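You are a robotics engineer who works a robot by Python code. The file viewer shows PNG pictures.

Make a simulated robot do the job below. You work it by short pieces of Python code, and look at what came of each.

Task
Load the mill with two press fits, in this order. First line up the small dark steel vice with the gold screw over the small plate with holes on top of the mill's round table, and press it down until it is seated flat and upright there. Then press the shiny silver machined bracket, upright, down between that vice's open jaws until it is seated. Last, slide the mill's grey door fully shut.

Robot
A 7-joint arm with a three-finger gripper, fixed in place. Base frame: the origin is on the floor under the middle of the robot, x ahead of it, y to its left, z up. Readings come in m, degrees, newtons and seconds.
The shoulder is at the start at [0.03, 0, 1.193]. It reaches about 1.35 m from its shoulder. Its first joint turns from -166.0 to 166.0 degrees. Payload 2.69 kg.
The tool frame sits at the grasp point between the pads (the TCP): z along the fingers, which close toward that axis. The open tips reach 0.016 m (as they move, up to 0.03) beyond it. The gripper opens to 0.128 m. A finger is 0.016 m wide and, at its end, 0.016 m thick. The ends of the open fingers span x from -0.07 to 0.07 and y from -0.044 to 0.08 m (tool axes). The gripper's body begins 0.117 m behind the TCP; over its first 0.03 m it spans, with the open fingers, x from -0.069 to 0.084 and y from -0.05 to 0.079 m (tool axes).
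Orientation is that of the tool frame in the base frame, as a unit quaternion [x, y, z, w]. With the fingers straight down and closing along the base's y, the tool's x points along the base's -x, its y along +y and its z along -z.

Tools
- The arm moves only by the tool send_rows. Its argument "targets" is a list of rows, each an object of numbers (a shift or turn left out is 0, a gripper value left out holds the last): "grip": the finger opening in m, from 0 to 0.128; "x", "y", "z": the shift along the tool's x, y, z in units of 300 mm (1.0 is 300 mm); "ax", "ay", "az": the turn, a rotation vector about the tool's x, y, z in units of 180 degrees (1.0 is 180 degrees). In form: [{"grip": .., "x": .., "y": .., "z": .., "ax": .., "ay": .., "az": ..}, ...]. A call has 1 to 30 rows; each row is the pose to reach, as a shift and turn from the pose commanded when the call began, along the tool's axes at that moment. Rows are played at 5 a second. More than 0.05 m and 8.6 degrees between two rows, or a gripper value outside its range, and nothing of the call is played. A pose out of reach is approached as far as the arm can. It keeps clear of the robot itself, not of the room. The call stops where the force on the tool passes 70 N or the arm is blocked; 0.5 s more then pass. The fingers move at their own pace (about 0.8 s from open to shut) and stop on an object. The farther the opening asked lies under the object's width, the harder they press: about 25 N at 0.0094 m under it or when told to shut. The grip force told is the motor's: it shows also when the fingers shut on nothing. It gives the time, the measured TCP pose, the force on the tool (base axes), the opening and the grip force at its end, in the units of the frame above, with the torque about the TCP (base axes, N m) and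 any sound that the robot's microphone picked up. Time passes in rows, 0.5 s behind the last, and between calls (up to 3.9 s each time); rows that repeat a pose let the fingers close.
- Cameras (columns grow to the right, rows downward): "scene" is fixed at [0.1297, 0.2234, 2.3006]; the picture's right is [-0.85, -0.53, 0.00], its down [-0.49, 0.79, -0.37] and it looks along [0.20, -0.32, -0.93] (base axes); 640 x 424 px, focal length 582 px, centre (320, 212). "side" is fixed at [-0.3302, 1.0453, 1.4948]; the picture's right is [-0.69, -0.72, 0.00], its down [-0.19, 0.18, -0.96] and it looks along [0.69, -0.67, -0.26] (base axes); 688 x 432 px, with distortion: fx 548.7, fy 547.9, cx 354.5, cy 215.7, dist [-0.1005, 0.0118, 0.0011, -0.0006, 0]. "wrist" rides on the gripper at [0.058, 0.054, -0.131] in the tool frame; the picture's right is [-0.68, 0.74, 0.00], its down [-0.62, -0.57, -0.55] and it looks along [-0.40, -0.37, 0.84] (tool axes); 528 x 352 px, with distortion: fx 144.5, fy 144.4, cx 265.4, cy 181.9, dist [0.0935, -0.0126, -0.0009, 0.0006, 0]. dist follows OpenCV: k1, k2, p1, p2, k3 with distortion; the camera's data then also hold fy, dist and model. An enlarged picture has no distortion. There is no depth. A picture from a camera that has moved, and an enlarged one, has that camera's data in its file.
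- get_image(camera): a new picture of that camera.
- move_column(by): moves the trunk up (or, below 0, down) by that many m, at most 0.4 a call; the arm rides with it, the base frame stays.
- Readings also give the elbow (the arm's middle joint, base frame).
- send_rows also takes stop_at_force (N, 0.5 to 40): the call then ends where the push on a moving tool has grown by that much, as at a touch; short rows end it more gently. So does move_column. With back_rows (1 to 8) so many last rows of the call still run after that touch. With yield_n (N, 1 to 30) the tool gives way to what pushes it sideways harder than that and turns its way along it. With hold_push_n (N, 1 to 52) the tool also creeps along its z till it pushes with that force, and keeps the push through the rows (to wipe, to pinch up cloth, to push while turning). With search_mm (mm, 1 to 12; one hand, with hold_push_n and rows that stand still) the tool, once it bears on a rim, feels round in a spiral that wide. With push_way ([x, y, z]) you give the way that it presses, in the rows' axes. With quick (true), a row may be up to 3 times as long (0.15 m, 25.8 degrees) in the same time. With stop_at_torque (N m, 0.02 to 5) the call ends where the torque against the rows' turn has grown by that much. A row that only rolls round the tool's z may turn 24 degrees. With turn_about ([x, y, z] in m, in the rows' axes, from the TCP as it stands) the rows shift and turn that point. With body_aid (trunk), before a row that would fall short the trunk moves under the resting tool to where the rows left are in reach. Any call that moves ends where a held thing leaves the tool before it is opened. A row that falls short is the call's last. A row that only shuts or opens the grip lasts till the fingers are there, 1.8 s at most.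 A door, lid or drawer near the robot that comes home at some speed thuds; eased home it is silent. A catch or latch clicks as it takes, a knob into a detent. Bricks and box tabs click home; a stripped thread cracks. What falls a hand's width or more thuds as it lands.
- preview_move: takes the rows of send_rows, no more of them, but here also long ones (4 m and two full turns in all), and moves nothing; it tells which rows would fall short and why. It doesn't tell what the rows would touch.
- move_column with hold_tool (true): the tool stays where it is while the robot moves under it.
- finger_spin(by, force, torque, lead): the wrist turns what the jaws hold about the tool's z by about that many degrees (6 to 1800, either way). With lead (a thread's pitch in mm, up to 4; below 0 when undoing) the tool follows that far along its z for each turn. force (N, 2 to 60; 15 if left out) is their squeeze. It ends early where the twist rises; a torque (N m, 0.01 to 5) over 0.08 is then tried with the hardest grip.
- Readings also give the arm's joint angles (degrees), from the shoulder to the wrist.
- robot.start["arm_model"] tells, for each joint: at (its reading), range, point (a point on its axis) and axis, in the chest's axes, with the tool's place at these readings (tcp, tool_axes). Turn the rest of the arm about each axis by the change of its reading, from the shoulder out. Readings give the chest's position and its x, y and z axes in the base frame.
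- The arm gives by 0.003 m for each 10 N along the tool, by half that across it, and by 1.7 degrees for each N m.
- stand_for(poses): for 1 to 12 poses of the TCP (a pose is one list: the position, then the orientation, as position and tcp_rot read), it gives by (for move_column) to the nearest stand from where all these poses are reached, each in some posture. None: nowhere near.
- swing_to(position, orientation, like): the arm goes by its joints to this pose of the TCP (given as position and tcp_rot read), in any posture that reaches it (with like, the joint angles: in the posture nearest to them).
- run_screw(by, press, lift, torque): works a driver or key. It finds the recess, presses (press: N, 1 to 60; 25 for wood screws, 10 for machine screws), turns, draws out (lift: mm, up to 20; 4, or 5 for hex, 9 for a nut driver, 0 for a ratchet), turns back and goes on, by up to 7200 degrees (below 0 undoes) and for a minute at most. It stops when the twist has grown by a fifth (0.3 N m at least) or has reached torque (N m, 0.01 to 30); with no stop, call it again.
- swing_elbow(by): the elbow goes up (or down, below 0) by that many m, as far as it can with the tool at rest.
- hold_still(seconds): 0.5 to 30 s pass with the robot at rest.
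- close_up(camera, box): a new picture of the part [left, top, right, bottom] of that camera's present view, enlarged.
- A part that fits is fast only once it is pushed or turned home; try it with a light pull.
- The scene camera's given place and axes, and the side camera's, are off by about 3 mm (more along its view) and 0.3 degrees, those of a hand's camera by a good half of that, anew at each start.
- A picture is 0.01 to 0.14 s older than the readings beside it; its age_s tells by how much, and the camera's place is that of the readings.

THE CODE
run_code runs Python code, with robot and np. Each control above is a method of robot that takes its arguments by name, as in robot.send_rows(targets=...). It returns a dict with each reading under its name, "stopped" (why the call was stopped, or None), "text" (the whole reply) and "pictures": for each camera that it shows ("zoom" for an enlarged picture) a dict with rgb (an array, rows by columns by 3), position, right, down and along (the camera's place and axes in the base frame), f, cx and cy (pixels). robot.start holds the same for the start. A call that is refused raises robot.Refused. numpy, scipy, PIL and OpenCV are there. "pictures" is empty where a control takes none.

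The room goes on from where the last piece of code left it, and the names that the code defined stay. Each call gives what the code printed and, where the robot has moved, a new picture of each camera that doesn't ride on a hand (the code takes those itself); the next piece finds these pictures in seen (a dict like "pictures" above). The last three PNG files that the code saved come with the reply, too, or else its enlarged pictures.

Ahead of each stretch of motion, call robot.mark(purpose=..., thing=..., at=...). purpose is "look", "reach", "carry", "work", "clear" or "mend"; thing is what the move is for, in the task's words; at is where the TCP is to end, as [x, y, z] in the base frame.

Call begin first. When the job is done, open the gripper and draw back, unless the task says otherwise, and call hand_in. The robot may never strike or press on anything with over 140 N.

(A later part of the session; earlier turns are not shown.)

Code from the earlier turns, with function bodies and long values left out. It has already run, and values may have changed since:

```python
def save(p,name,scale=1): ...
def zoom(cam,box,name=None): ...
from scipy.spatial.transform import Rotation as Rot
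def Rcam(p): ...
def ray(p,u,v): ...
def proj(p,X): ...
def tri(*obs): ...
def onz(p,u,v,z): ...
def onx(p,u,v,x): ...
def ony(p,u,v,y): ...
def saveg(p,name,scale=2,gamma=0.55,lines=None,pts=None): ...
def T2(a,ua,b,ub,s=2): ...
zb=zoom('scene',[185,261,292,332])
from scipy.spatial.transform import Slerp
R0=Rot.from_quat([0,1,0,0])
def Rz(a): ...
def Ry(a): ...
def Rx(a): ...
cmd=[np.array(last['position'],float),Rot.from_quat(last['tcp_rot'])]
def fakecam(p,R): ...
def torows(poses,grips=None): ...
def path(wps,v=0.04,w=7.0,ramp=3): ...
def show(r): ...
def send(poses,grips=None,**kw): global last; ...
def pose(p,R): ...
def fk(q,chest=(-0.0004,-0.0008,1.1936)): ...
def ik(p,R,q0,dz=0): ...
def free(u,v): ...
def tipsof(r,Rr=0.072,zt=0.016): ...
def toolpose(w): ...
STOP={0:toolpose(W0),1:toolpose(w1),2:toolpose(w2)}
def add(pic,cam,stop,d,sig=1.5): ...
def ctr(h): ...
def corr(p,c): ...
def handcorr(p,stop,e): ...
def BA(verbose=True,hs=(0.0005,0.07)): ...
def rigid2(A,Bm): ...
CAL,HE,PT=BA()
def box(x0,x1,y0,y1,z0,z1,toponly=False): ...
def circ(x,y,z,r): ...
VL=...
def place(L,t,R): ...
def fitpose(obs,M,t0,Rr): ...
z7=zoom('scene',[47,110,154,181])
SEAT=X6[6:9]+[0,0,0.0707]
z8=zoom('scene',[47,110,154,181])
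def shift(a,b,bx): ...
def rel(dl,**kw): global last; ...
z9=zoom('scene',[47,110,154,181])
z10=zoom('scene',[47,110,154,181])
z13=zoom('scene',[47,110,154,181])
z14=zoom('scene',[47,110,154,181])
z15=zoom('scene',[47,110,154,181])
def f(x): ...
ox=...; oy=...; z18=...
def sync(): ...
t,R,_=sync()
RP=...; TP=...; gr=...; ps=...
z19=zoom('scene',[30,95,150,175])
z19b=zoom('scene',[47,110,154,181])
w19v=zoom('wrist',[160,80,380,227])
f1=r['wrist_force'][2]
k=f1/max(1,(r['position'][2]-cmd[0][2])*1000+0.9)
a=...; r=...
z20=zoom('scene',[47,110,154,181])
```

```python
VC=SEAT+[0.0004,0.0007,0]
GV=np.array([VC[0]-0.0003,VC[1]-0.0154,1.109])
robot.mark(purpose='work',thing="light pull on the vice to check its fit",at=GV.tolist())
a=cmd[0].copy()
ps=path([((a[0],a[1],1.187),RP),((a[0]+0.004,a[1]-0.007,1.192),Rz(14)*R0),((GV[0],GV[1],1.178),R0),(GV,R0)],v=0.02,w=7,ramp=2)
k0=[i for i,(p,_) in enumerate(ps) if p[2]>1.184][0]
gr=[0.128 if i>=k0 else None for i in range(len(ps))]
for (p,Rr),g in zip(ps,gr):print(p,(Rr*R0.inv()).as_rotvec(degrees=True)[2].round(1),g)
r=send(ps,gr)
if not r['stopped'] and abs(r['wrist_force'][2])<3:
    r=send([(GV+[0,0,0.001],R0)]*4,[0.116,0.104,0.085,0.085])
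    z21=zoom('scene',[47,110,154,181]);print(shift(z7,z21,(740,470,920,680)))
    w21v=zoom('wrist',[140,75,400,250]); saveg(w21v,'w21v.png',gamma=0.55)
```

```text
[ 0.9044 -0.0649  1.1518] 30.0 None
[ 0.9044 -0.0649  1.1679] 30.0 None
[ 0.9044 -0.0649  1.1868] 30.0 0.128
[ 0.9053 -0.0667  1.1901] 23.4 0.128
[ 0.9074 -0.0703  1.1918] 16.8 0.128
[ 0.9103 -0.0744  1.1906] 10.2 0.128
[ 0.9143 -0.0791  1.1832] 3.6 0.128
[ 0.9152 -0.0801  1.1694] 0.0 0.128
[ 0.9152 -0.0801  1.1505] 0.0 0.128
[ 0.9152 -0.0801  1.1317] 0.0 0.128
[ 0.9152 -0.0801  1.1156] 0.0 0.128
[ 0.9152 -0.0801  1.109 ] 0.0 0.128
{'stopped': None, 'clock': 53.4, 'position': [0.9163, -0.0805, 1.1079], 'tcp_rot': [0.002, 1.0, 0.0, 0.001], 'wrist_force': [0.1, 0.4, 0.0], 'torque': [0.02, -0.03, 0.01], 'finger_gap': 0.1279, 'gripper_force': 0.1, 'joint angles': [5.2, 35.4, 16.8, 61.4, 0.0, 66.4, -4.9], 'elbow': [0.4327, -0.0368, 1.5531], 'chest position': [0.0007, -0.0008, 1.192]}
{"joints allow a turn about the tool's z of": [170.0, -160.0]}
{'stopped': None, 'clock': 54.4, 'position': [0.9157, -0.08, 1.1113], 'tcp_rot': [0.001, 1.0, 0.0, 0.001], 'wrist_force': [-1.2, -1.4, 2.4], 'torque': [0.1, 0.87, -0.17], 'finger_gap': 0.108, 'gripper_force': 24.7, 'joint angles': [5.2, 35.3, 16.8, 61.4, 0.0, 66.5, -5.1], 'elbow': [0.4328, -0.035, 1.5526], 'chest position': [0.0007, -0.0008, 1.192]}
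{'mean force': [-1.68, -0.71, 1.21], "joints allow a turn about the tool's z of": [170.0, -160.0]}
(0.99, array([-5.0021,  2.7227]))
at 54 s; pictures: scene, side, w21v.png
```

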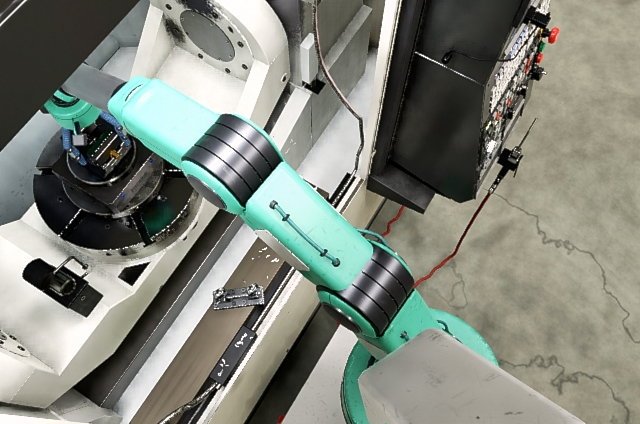

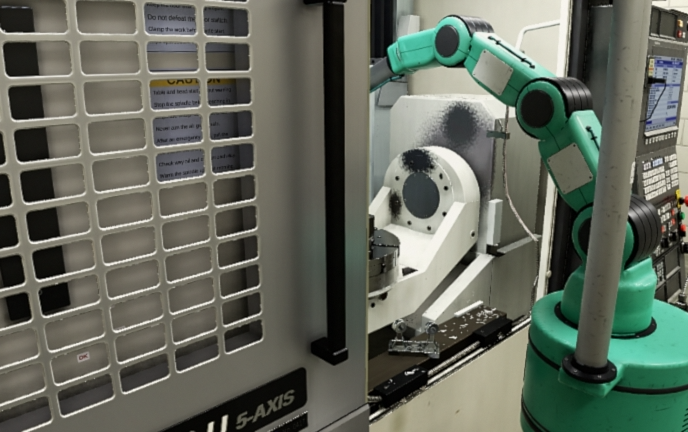

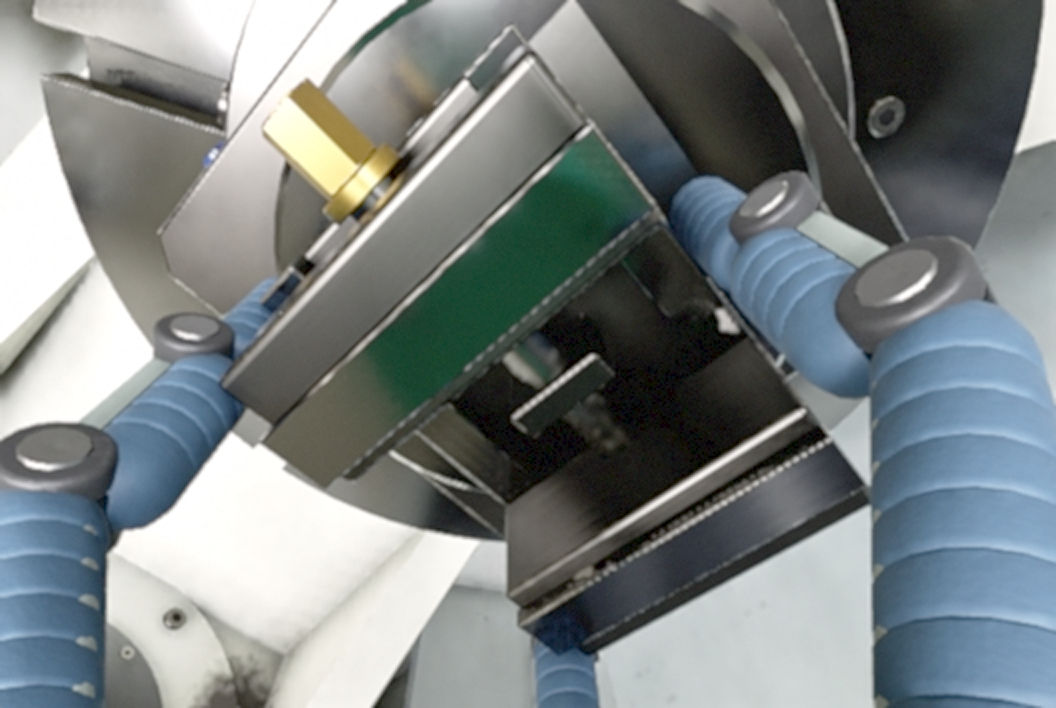

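```python
a=cmd[0].copy()
r=send([(a+np.array([0,-0.0025,0.010])*s,R0) for s in (.25,.5,.75,1,1,1)])
z22=zoom('scene',[47,110,154,181]);print(shift(z7,z22,(740,470,920,680)))
J=np.array([(proj(z8,SEAT+d)-proj(z8,SEAT))[0]*2 for d in np.eye(3)*0.001]).T;print(J)
for zz in (z8,z9,z10,z13,z14,z15,z18,z20,z21,z22): print(np.linalg.solve(J[:,:2],shift(z7,zz,(740,470,920,680))[1]))
saveg(corr(z22,CAL['scene']),'z22.png',gamma=0.5,lines=place(VL[:4],SEAT,Rz(0)))
```

```text
{'stopped': None, 'clock': 55.7, 'position': [0.9156, -0.0818, 1.1112], 'tcp_rot': [0.001, 1.0, -0.001, 0.0], 'wrist_force': [1.3, 1.5, -20.3], 'torque': [-0.4, -0.15, 0.05], 'finger_gap': 0.1078, 'gripper_force': 24.4, 'joint angles': [5.2, 35.2, 16.7, 61.5, -0.1, 66.6, -5.1], 'elbow': [0.4332, -0.0372, 1.5524], 'chest position': [-0.0003, 0.0006, 1.1929]}
{'mean force': [-0.98, 3.33, -14.74], "joints allow a turn about the tool's z of": [170.0, -160.0]}
(0.993, array([ 1.3316, -3.0239]))
[[-4.0915 -3.4369 -1.9275]
 [-2.4332  3.9454 -2.6466]]
[-0.1667 -0.0504]
[-0.1265 -0.0758]
[-0.3911  0.2658]
[-0.0635  0.4591]
[-0.3914  0.81  ]
[-0.131   0.5884]
[0.5411 0.6473]
[0.4457 0.7316]
[0.4235 0.9513]
[ 0.2097 -0.6371]
at 56 s; pictures: scene, side, z22.png
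```

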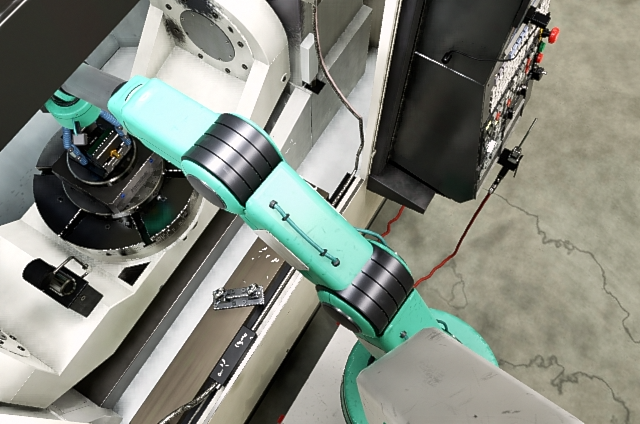

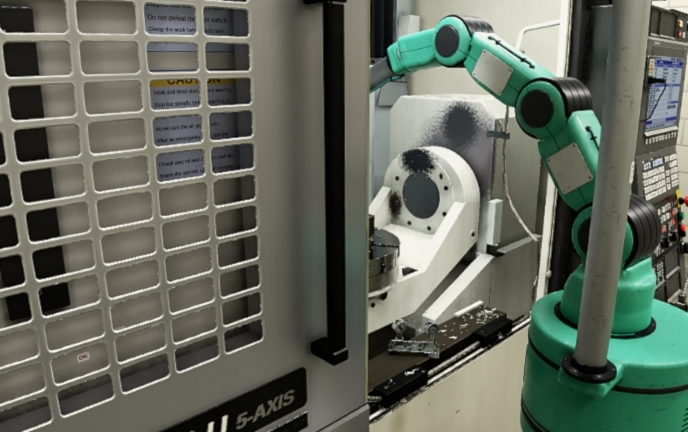

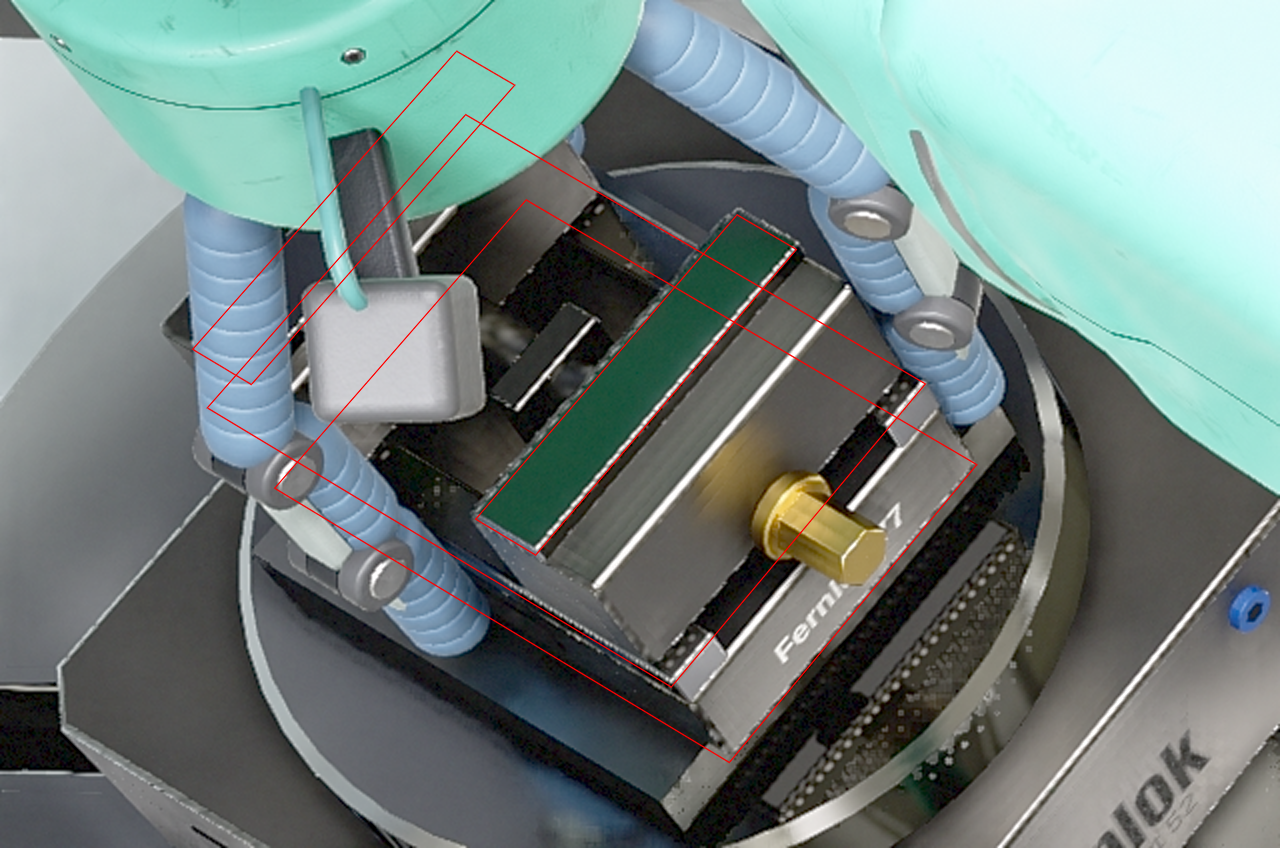

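```python
b=a+np.array([-0.0006,-0.0011,0])
robot.mark(purpose='mend',thing="lift the vice clear to press it home again",at=(b+[0,0,0.03]).tolist())
r=send([(b+[0,0,d/1000],R0) for d in (14,20,26,30)])
print('load',r['wrist_force'])
robot.mark(purpose='work',thing="press the vice home on the plate",at=b.tolist())
r=send([(b+[0,0,d/1000],R0) for d in (26,21,16,12,8,4,0,-4,-8,-11)],stop_at_force=34)
if not r['stopped'] and r['position'][2]<1.113:
    r=send([(b-[0,0,(11+d)/1000],Rx(-0.04*d)*R0) for d in (4,8,12,15,18,20,21,21,21)])
z23=zoom('scene',[47,110,154,181]);print(np.linalg.solve(J[:,:2],shift(z7,z23,(740,470,920,680))[1]))
saveg(corr(z23,CAL['scene']),'z23.png',gamma=0.5,lines=place(VL[:4],SEAT,Rz(0)));print(r['text'])
```

```text
{'stopped': None, 'clock': 57.1, 'position': [0.9176, -0.0803, 1.1366], 'tcp_rot': [0.002, 1.0, -0.006, 0.001], 'wrist_force': [0.2, -0.9, -25.3], 'torque': [-0.4, -0.06, 0.0], 'finger_gap': 0.1078, 'gripper_force': 24.2, 'joint angles': [5.0, 34.6, 15.8, 60.9, -0.7, 68.5, -4.5], 'elbow': [0.424, -0.036, 1.5602], 'chest position': [0.0, 0.0004, 1.1929]}
{"joints allow a turn about the tool's z of": [170.0, -160.0]}
load [0.2, -0.9, -25.3]
{'stopped': None, 'clock': 59.4, 'position': [0.916, -0.0812, 1.1106], 'tcp_rot': [0.0, 1.0, 0.001, 0.0], 'wrist_force': [-4.6, 2.6, 5.5], 'torque': [0.1, -0.1, 0.28], 'finger_gap': 0.1078, 'gripper_force': 24.9, 'joint angles': [5.2, 35.7, 16.6, 61.0, 0.0, 66.9, -5.2], 'elbow': [0.4361, -0.0368, 1.553], 'chest position': [0.0004, -0.0015, 1.193]}
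{"joints allow a turn about the tool's z of": [170.0, -160.0]}
{'stopped': None, 'clock': 61.3, 'position': [0.9176, -0.0814, 1.1023], 'tcp_rot': [0.002, 1.0, 0.003, 0.004], 'wrist_force': [-2.3, 0.8, 23.3], 'torque': [0.39, 0.09, 0.19], 'finger_gap': 0.1078, 'gripper_force': 24.6, 'joint angles': [5.4, 35.7, 17.1, 61.3, 0.5, 65.5, -5.4], 'elbow': [0.4342, -0.0403, 1.547], 'chest position': [-0.0002, 0.0005, 1.1936]}
{'mean force': [-2.48, 0.51, 24.01], "joints allow a turn about the tool's z of": [170.0, -160.0]}
[ 1.381  -0.3696]
clock: 61.3
position: [0.9176, -0.0814, 1.1023]
tcp_rot: [0.002, 1.0, 0.003, 0.004]
wrist_force: [-2.3, 0.8, 23.3]
mean force: [-2.48, 0.51, 24.01]
torque: [0.39, 0.09, 0.19]
finger_gap: 0.1078
gripper_force: 24.6
joint angles: [5.4, 35.7, 17.1, 61.3, 0.5, 65.5, -5.4]
elbow: [0.4342, -0.0403, 1.547]
joints allow a turn about the tool's z of: [170.0, -160.0]
trunk travel left (down, up): [-0.14, 0.21]
chest position: [-0.0002, 0.0005, 1.1936]
chest axes: [[1.0, -0.0001, 0.001], [0.0001, 1.0, -0.0001], [-0.001, 0.0001, 1.0]]
at 61 s; pictures: scene, side, z23.png
```

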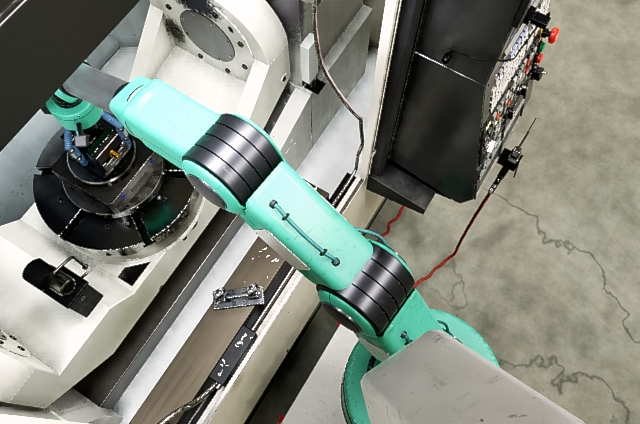

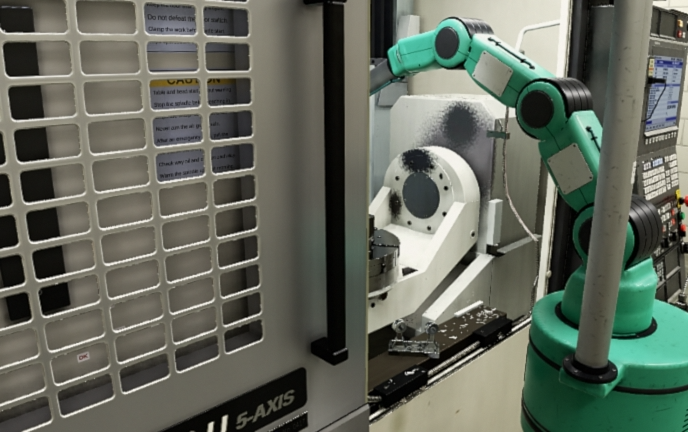

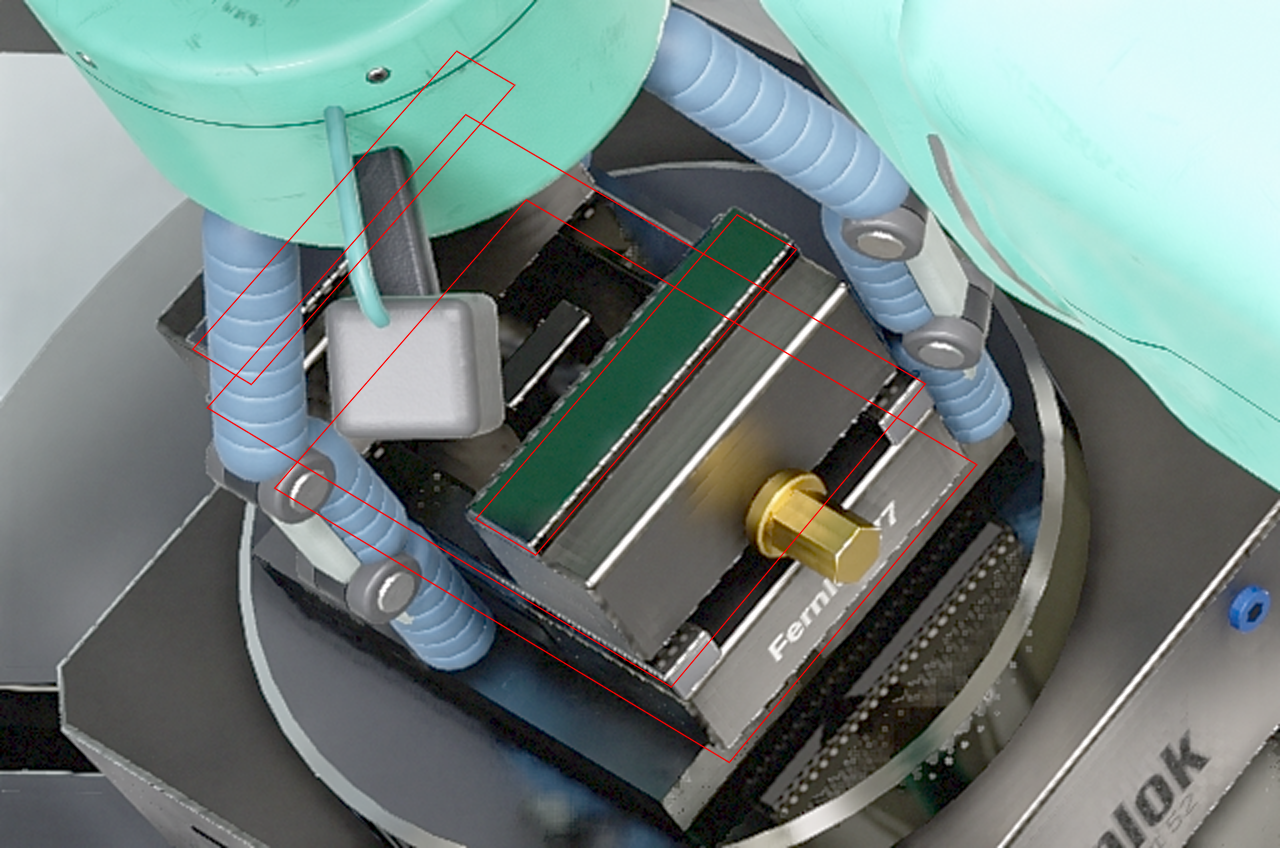

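```python
a1=cmd[0].copy();Rc=cmd[1]
tgt=np.array([a1[0]-0.0018,a1[1]+0.0005,1.1023+0.001])
robot.mark(purpose='work',thing="ease off the press on the vice",at=[0.9165,-0.081,1.102])
sl=Slerp([0,1],Rot.concatenate([Rc,R0]))
r=send([(a1+(tgt-a1)*s,sl(s)) for s in (.2,.45,.7,.9,1,1)])
z24=zoom('scene',[47,110,154,181]);print(np.linalg.solve(J[:,:2],shift(z7,z24,(740,470,920,680))[1]))
saveg(z24,'z24.png',gamma=0.5)
w24v=zoom('wrist',[140,65,400,255]); saveg(w24v,'w24v.png',gamma=0.55)
```

```text
{'stopped': None, 'clock': 62.6, 'position': [0.9169, -0.0813, 1.102], 'tcp_rot': [0.002, 1.0, 0.001, 0.004], 'wrist_force': [3.4, 0.5, -18.1], 'torque': [-0.54, -0.6, 0.08], 'finger_gap': 0.1078, 'gripper_force': 23.8, 'joint angles': [5.3, 35.0, 17.3, 61.9, 0.2, 65.3, -5.0], 'elbow': [0.4346, -0.0353, 1.5503], 'chest position': [0.0012, 0.0002, 1.1931]}
{"joints allow a turn about the tool's z of": [170.0, -160.0]}
[-0.2702  0.1205]
at 63 s; pictures: scene, side, z24.png, w24v.png
```

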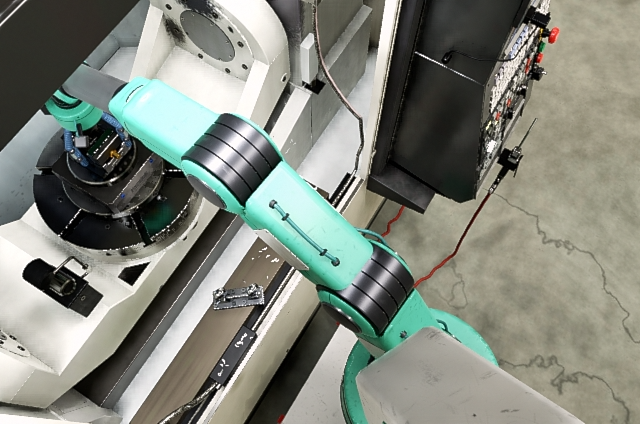

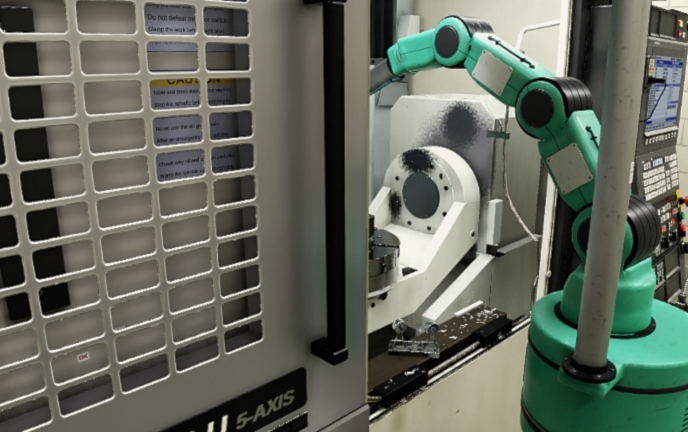

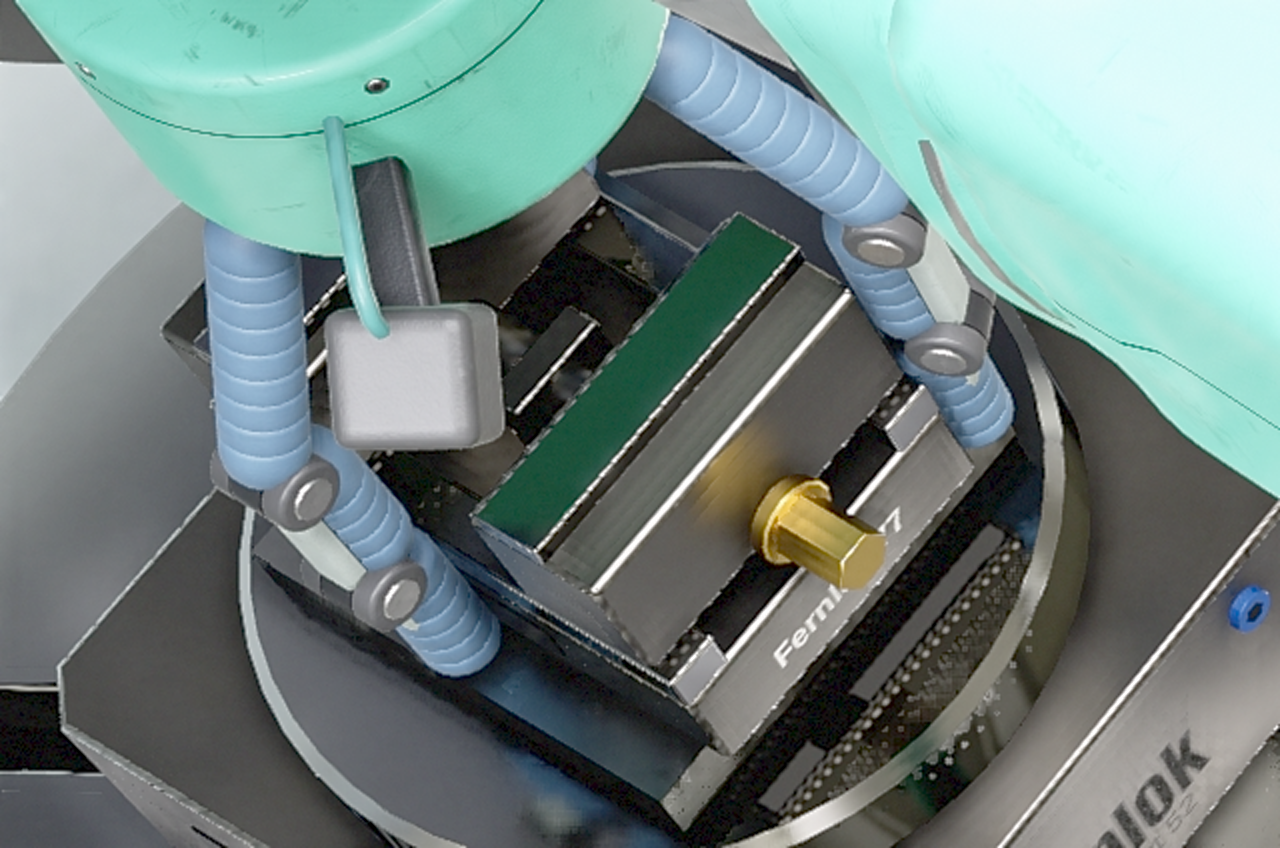

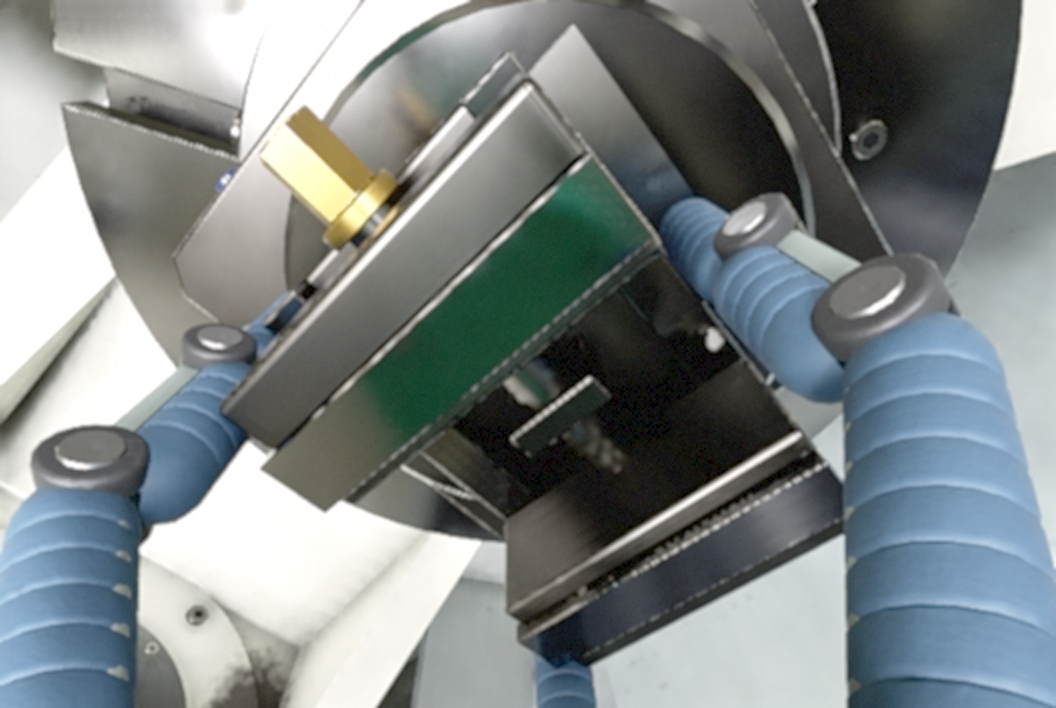

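```python
robot.mark(purpose='clear',thing="small dark steel vice",at=[0.905,-0.078,1.195])
a=cmd[0].copy()
r=send([(a,R0)],[0.128])
if r['finger_gap']>0.12:
    ps=path([((a[0]+0.001,a[1],1.165),R0),((0.885,-0.075,1.198),Rz(2)*R0),((0.80,-0.06,1.198),Rz(9)*R0)],v=0.035,ramp=2)
    print(np.array([p for p,_ in ps]))
    r=send(ps)
    z25=zoom('scene',[47,110,154,181]);dv=np.linalg.solve(J[:,:2],shift(z7,z25,(740,470,920,680))[1]);print(dv)
    saveg(z25,'z25.png',gamma=0.5)
    w25=robot.get_image(camera='wrist')['pictures']['wrist'];saveg(w25,'w25.png',gamma=0.6)
for k in PT:
    if k[:3] in('top','bot','bos','rin'):print(k,PT[k])
```

```text
{'stopped': None, 'clock': 63.9, 'position': [0.9143, -0.0797, 1.1051], 'tcp_rot': [0.002, 1.0, 0.001, 0.005], 'wrist_force': [-0.6, 0.2, 0.2], 'torque': [-0.02, -0.05, 0.02], 'finger_gap': 0.1278, 'gripper_force': 0.0, 'joint angles': [5.3, 35.0, 17.3, 61.9, 0.1, 65.3, -5.1], 'elbow': [0.4346, -0.0353, 1.5503], 'chest position': [-0.0005, 0.0002, 1.1941]}
{'mean force': [1.34, -0.1, -6.29], "joints allow a turn about the tool's z of": [170.0, -160.0]}
[[ 0.9132 -0.0807  1.114 ]
 [ 0.9137 -0.0807  1.1398]
 [ 0.913  -0.0805  1.1702]
 [ 0.8951 -0.077   1.194 ]
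 [ 0.866  -0.0715  1.198 ]
 [ 0.836  -0.0662  1.198 ]
 [ 0.8105 -0.0618  1.198 ]
 [ 0.8    -0.06    1.198 ]]
{'stopped': None, 'clock': 65.9, 'position': [0.7993, -0.0596, 1.197], 'tcp_rot': [-0.077, 0.997, -0.002, 0.001], 'wrist_force': [0.0, 0.0, 0.9], 'torque': [-0.01, -0.02, -0.03], 'finger_gap': 0.1278, 'gripper_force': 0.1, 'joint angles': [4.3, 18.0, 19.7, 76.5, -0.2, 65.6, -13.0], 'elbow': [0.3183, -0.0221, 1.6443], 'chest position': [-0.0005, 0.0004, 1.194]}
{"joints allow a turn about the tool's z of": [180.0, -160.0]}
[-0.1753  0.1749]
boss f2 [0.5282 0.0098 0.7748]
boss f3 [ 0.5063 -0.0074  0.7741]
boss n1 [0.5457 0.0649 0.7746]
boss n2 [0.5084 0.0352 0.7744]
boss n3 [0.4864 0.0177 0.7744]
boss n4 [ 0.452  -0.0094  0.7748]
bot near-left [0.5464 0.076  0.7515]
bot near-right [ 0.4408 -0.0073  0.7521]
ring1 hole [0.5321 0.0438 0.8261]
ring2 hole [ 0.4654 -0.0086  0.8266]
top far-left [0.5768 0.0375 0.7665]
top far-right [ 0.4717 -0.046   0.7662]
top near-left [0.5465 0.0754 0.7662]
top near-right [ 0.4404 -0.0072  0.7678]
at 66 s; pictures: scene, side, z25.png, w25.png
```

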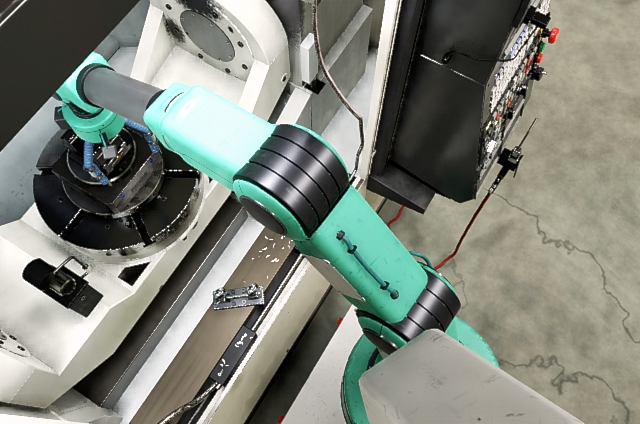

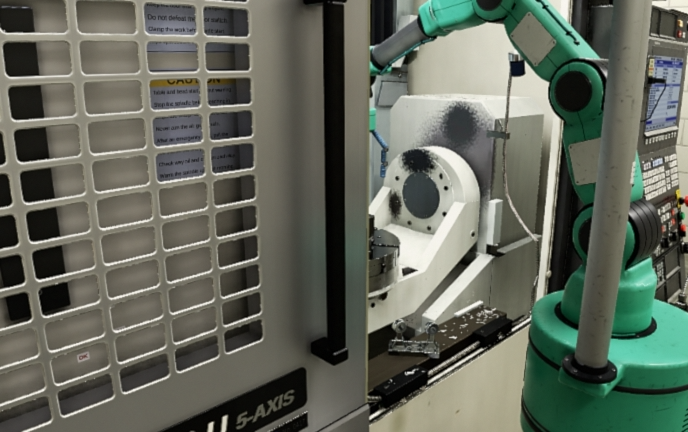

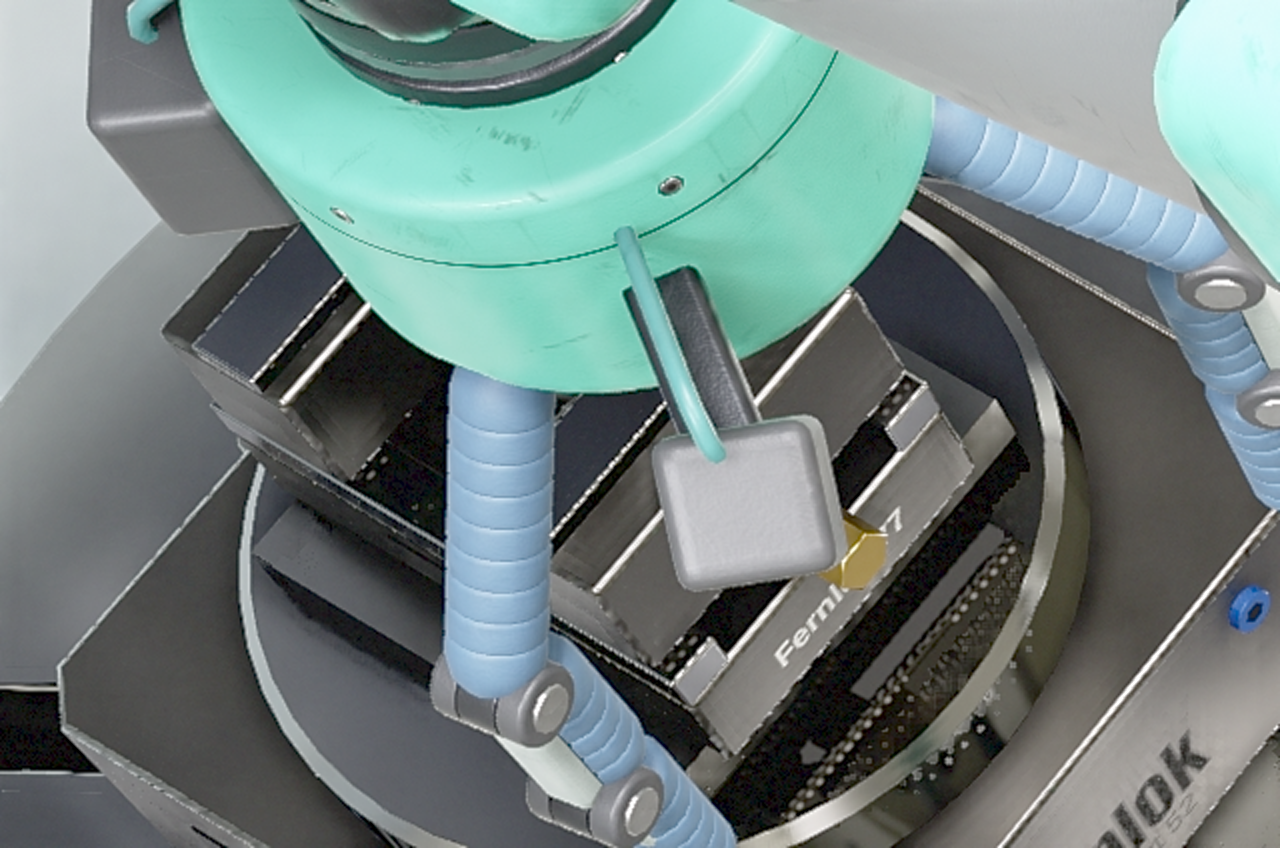

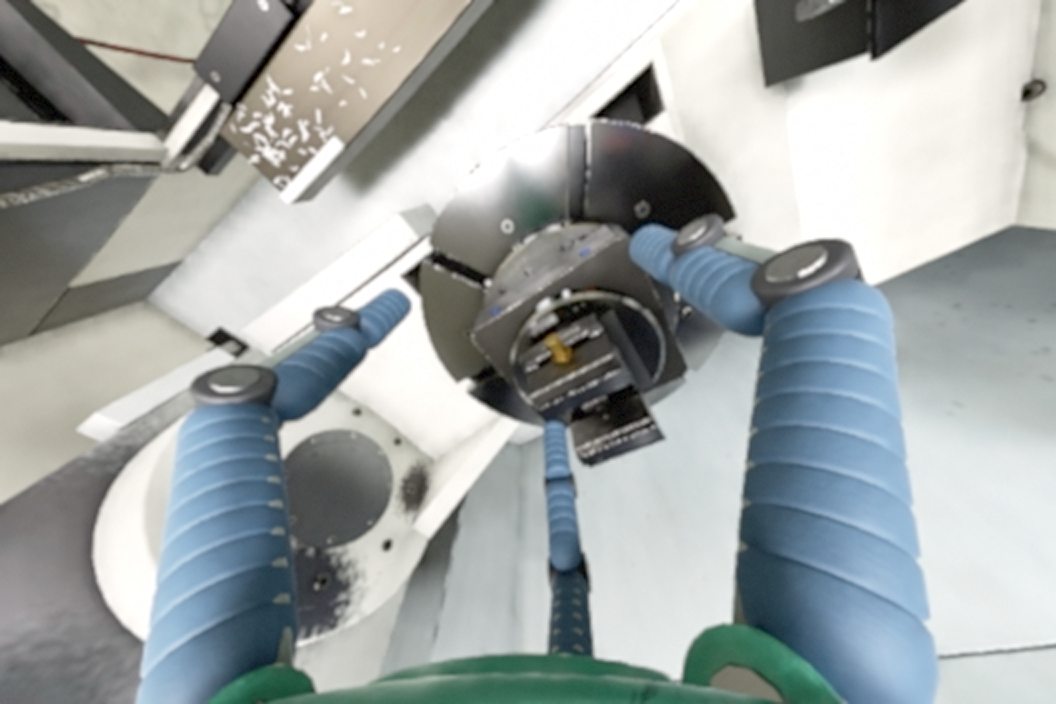

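```python
w25v=zoom('wrist',[240,145,350,238]); saveg(w25v,'w25v.png',gamma=0.5)
bt=np.array([PT[k] for k in('top near-left','top near-right','top far-right','top far-left')]);BC=bt.mean(0)
d=(bt[0]-bt[1])+(bt[3]-bt[2])+(PT['boss n1']-PT['boss n4']);byaw=np.degrees(np.arctan2(d[1],d[0]));print(BC,byaw)
RB=Rz(byaw)*R0;GB=BC+Rz(byaw).apply([0,-0.011,0]);GB[2]=0.788
HB=GB+[0,0,0.092]
robot.mark(purpose='reach',thing="shiny silver machined bracket",at=GB.tolist())
ps=path([((0.66,-0.03,1.17),Rz(19)*R0),((0.545,0.002,1.04),Rz(33)*R0),(HB,RB)],v=0.042,ramp=3);print(len(ps))
r=send(ps,[0.104]*len(ps))
w26=robot.get_image(camera='wrist')['pictures']['wrist']
w26b=zoom('wrist',[190,70,350,205]); saveg(w26b,'w26b.png',gamma=0.8)
s26=zoom('side',[355,270,485,365]); saveg(s26,'s26.png',gamma=0.7)
z26=zoom('scene',[47,105,154,176]);z26b=zoom('scene',[175,241,312,332])
STOP[26]=toolpose(w26b);print(STOP[26][0],HB,(STOP[26][1]*R0.inv()).as_rotvec(degrees=True))
```

```text
[0.5089 0.0149 0.7667] 38.27514144335921
15
{'stopped': None, 'clock': 69.3, 'position': [0.5161, 0.0073, 0.8792], 'tcp_rot': [-0.325, 0.946, 0.002, 0.0], 'wrist_force': [-0.7, -0.3, 0.1], 'torque': [-0.03, 0.01, 0.0], 'finger_gap': 0.1039, 'gripper_force': 0.0, 'joint angles': [-0.8, 4.3, 44.5, 109.6, 0.5, 21.7, -37.6], 'elbow': [0.2878, 0.0055, 1.612], 'chest position': [-0.0005, 0.0002, 1.194]}
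{"joints allow a turn about the tool's z of": [210.0, -130.0]}
[0.5165 0.0075 0.8787] [0.5157 0.0063 0.88  ] [ 0.2708  0.1058 38.1811]
at 69 s; pictures: scene, side, w25v.png, w26b.png, s26.png
```

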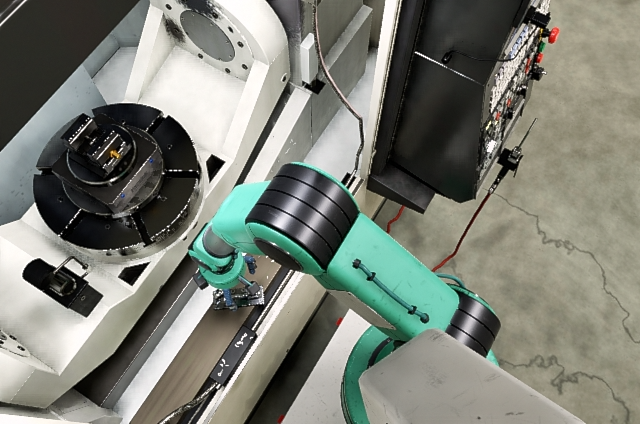

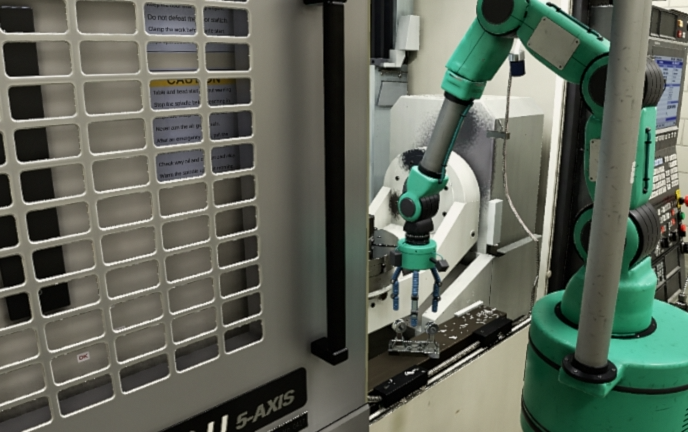

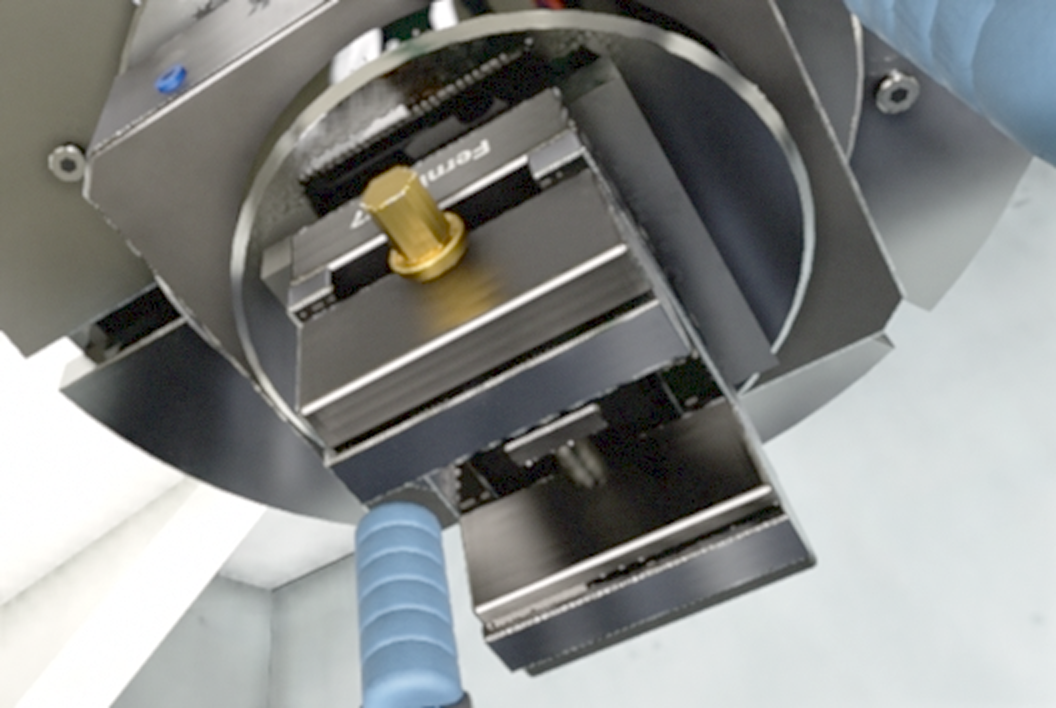

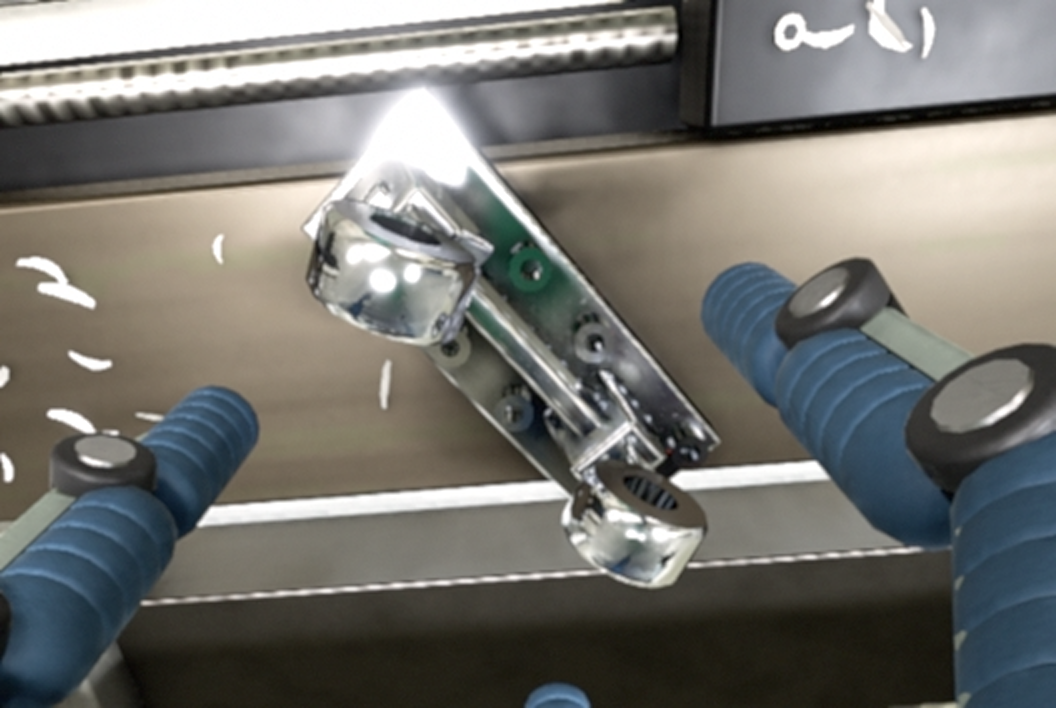

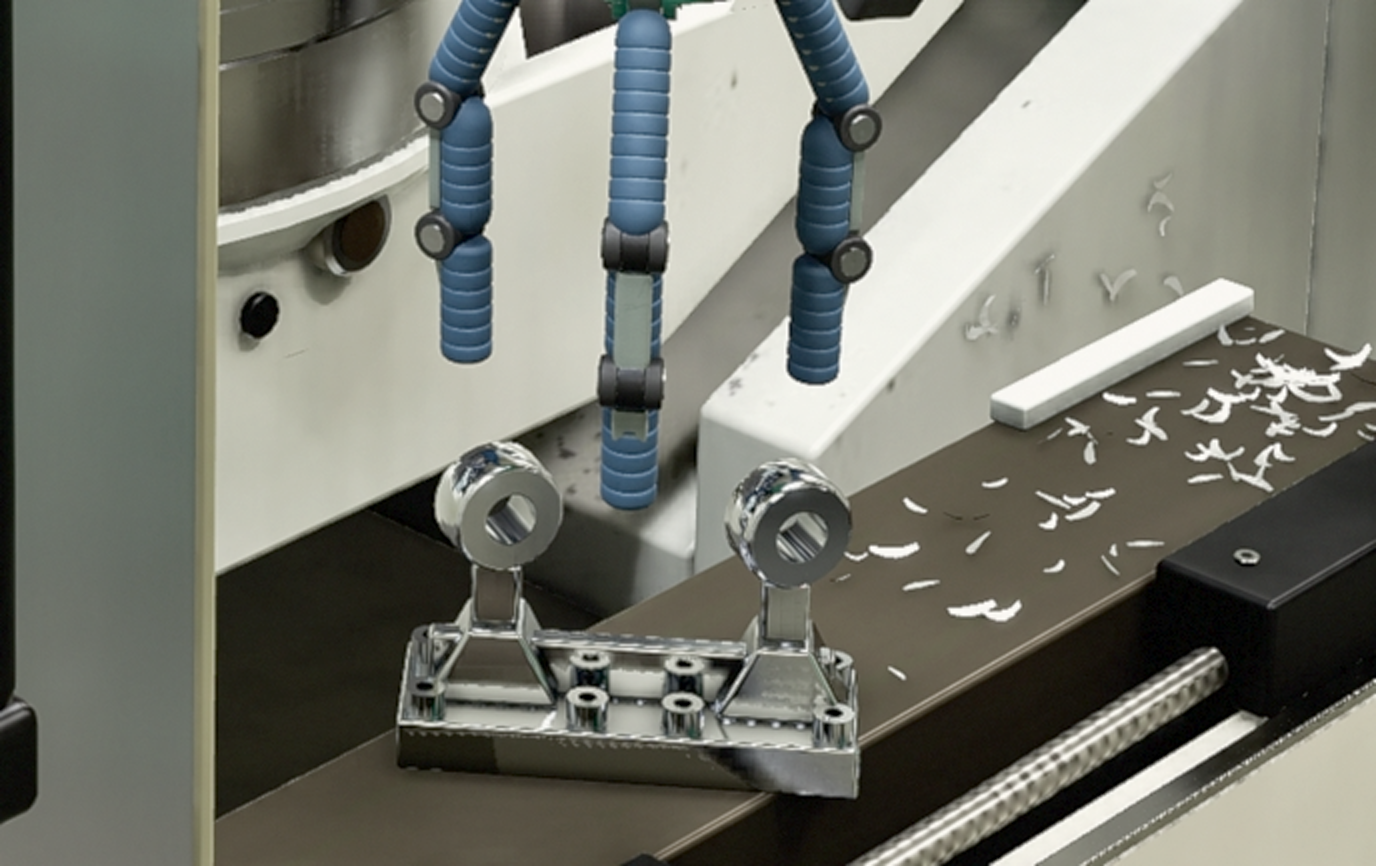

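```python
add(w26b,'wrist',26,{'boss n3':(530,270),'boss n2':(595,345),'boss f3':(451,347),'boss f2':(514,416),'top near-left':(719,442,3),'top far-right':(305,231,3)},2)
CAL2,HE2,PT2=BA()
bt=np.array([PT2[k] for k in('top near-left','top near-right','top far-right','top far-left')]);BC2=bt.mean(0)
bc=np.mean([PT2[k] for k in('boss n2','boss n3','boss f2','boss f3')],0);print(BC2,bc)
BO=np.array([bc[0],bc[1],0.7513])
for k in PT2:
    if k[:3] in('top','bot','bos','rin'):print(k,(Rz(-byaw).apply(PT2[k]-BO)*1000).round(1))
BL=box(-67.5,67.5,-25,25,0,15)
for sx in(-57.5,-14,14,57.5):
    for sy in(-16,16): BL+=circ(sx,sy,23,6)
saveg(handcorr(corr(w26b,CAL2['wrist']),26,HE2[26]),'o1.png',gamma=0.9,lines=place(BL,BO,Rz(byaw)))
saveg(corr(zb,CAL2['scene']),'o2.png',gamma=0.9,lines=place(BL,BO,Rz(byaw)))
VC=SEAT+[-0.0002,0.0001,0]
JL=box(22.8,53.5,-38.5,38.5,-5,-5,1)+box(-53.5,-22.8,-38.5,38.5,-5,-5,1)
saveg(corr(z26,CAL['scene']),'o3.png',gamma=0.5,lines=place(VL[:2]+JL,VC,Rz(0)))
```

```text
rms 0.4992876627550431 g [ 0.0719  0.0161  0.0498 -0.1727 -0.0322]
scene [ 2.3275 -1.8705 -1.735 ] [-0.1141 -0.1745 -0.1738]
side [0.485  0.6257 1.2681] [ 0.0239  0.0907 -0.0274]
wrist [-0.2478  0.0363  3.4027] [ 0.0195  0.1027 -0.1394]
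stop 0 [-0.19  0.05 -0.38] [0.02 0.02 0.01]
stop 1 [0.27 0.35 0.27] [ 0.04  0.   -0.05]
stop 2 [ 0.38 -1.25  0.57] [-0.03 -0.02  0.02]
stop 3 [-0.07  0.44 -0.42] [-0.03  0.02 -0.  ]
stop 5 [ 0. -0.  0.] [-0.  0.  0.]
stop 6 [-0.  0.  0.] [-0. -0. -0.]
stop 12 [-0.  0.  0.] [-0.  0.  0.]
stop 17 [-0. -0.  0.] [0. 0. 0.]
stop 26 [-0.34  0.07 -0.02] [ 0.    0.01 -0.  ]
  out wrist 3 farjaw pad +x+y [ -2.8 -10.4]
[0.5092 0.015  0.7667] [0.5076 0.0138 0.7745]
boss f2 [ 13.8 -16.1  23.7]
boss f3 [-13.9 -15.9  22.8]
boss n1 [61.8 16.4 23.3]
boss n2 [14.2 16.  23.1]
boss n3 [-14.1  16.   23.1]
boss n4 [-57.8  16.1  23.5]
bot near-left [69.2 24.6  0.3]
bot near-right [-65.3  24.7   0.8]
ring1 hole [38.   8.2 74.8]
ring2 hole [-46.8   8.4  75.3]
top far-left [ 69.2 -24.4  15.3]
top far-right [-64.7 -24.8  14.6]
top near-left [68.9 24.1 15. ]
top near-right [-65.5  25.   16.6]
at 69 s; pictures: o1.png, o2.png, o3.png
```

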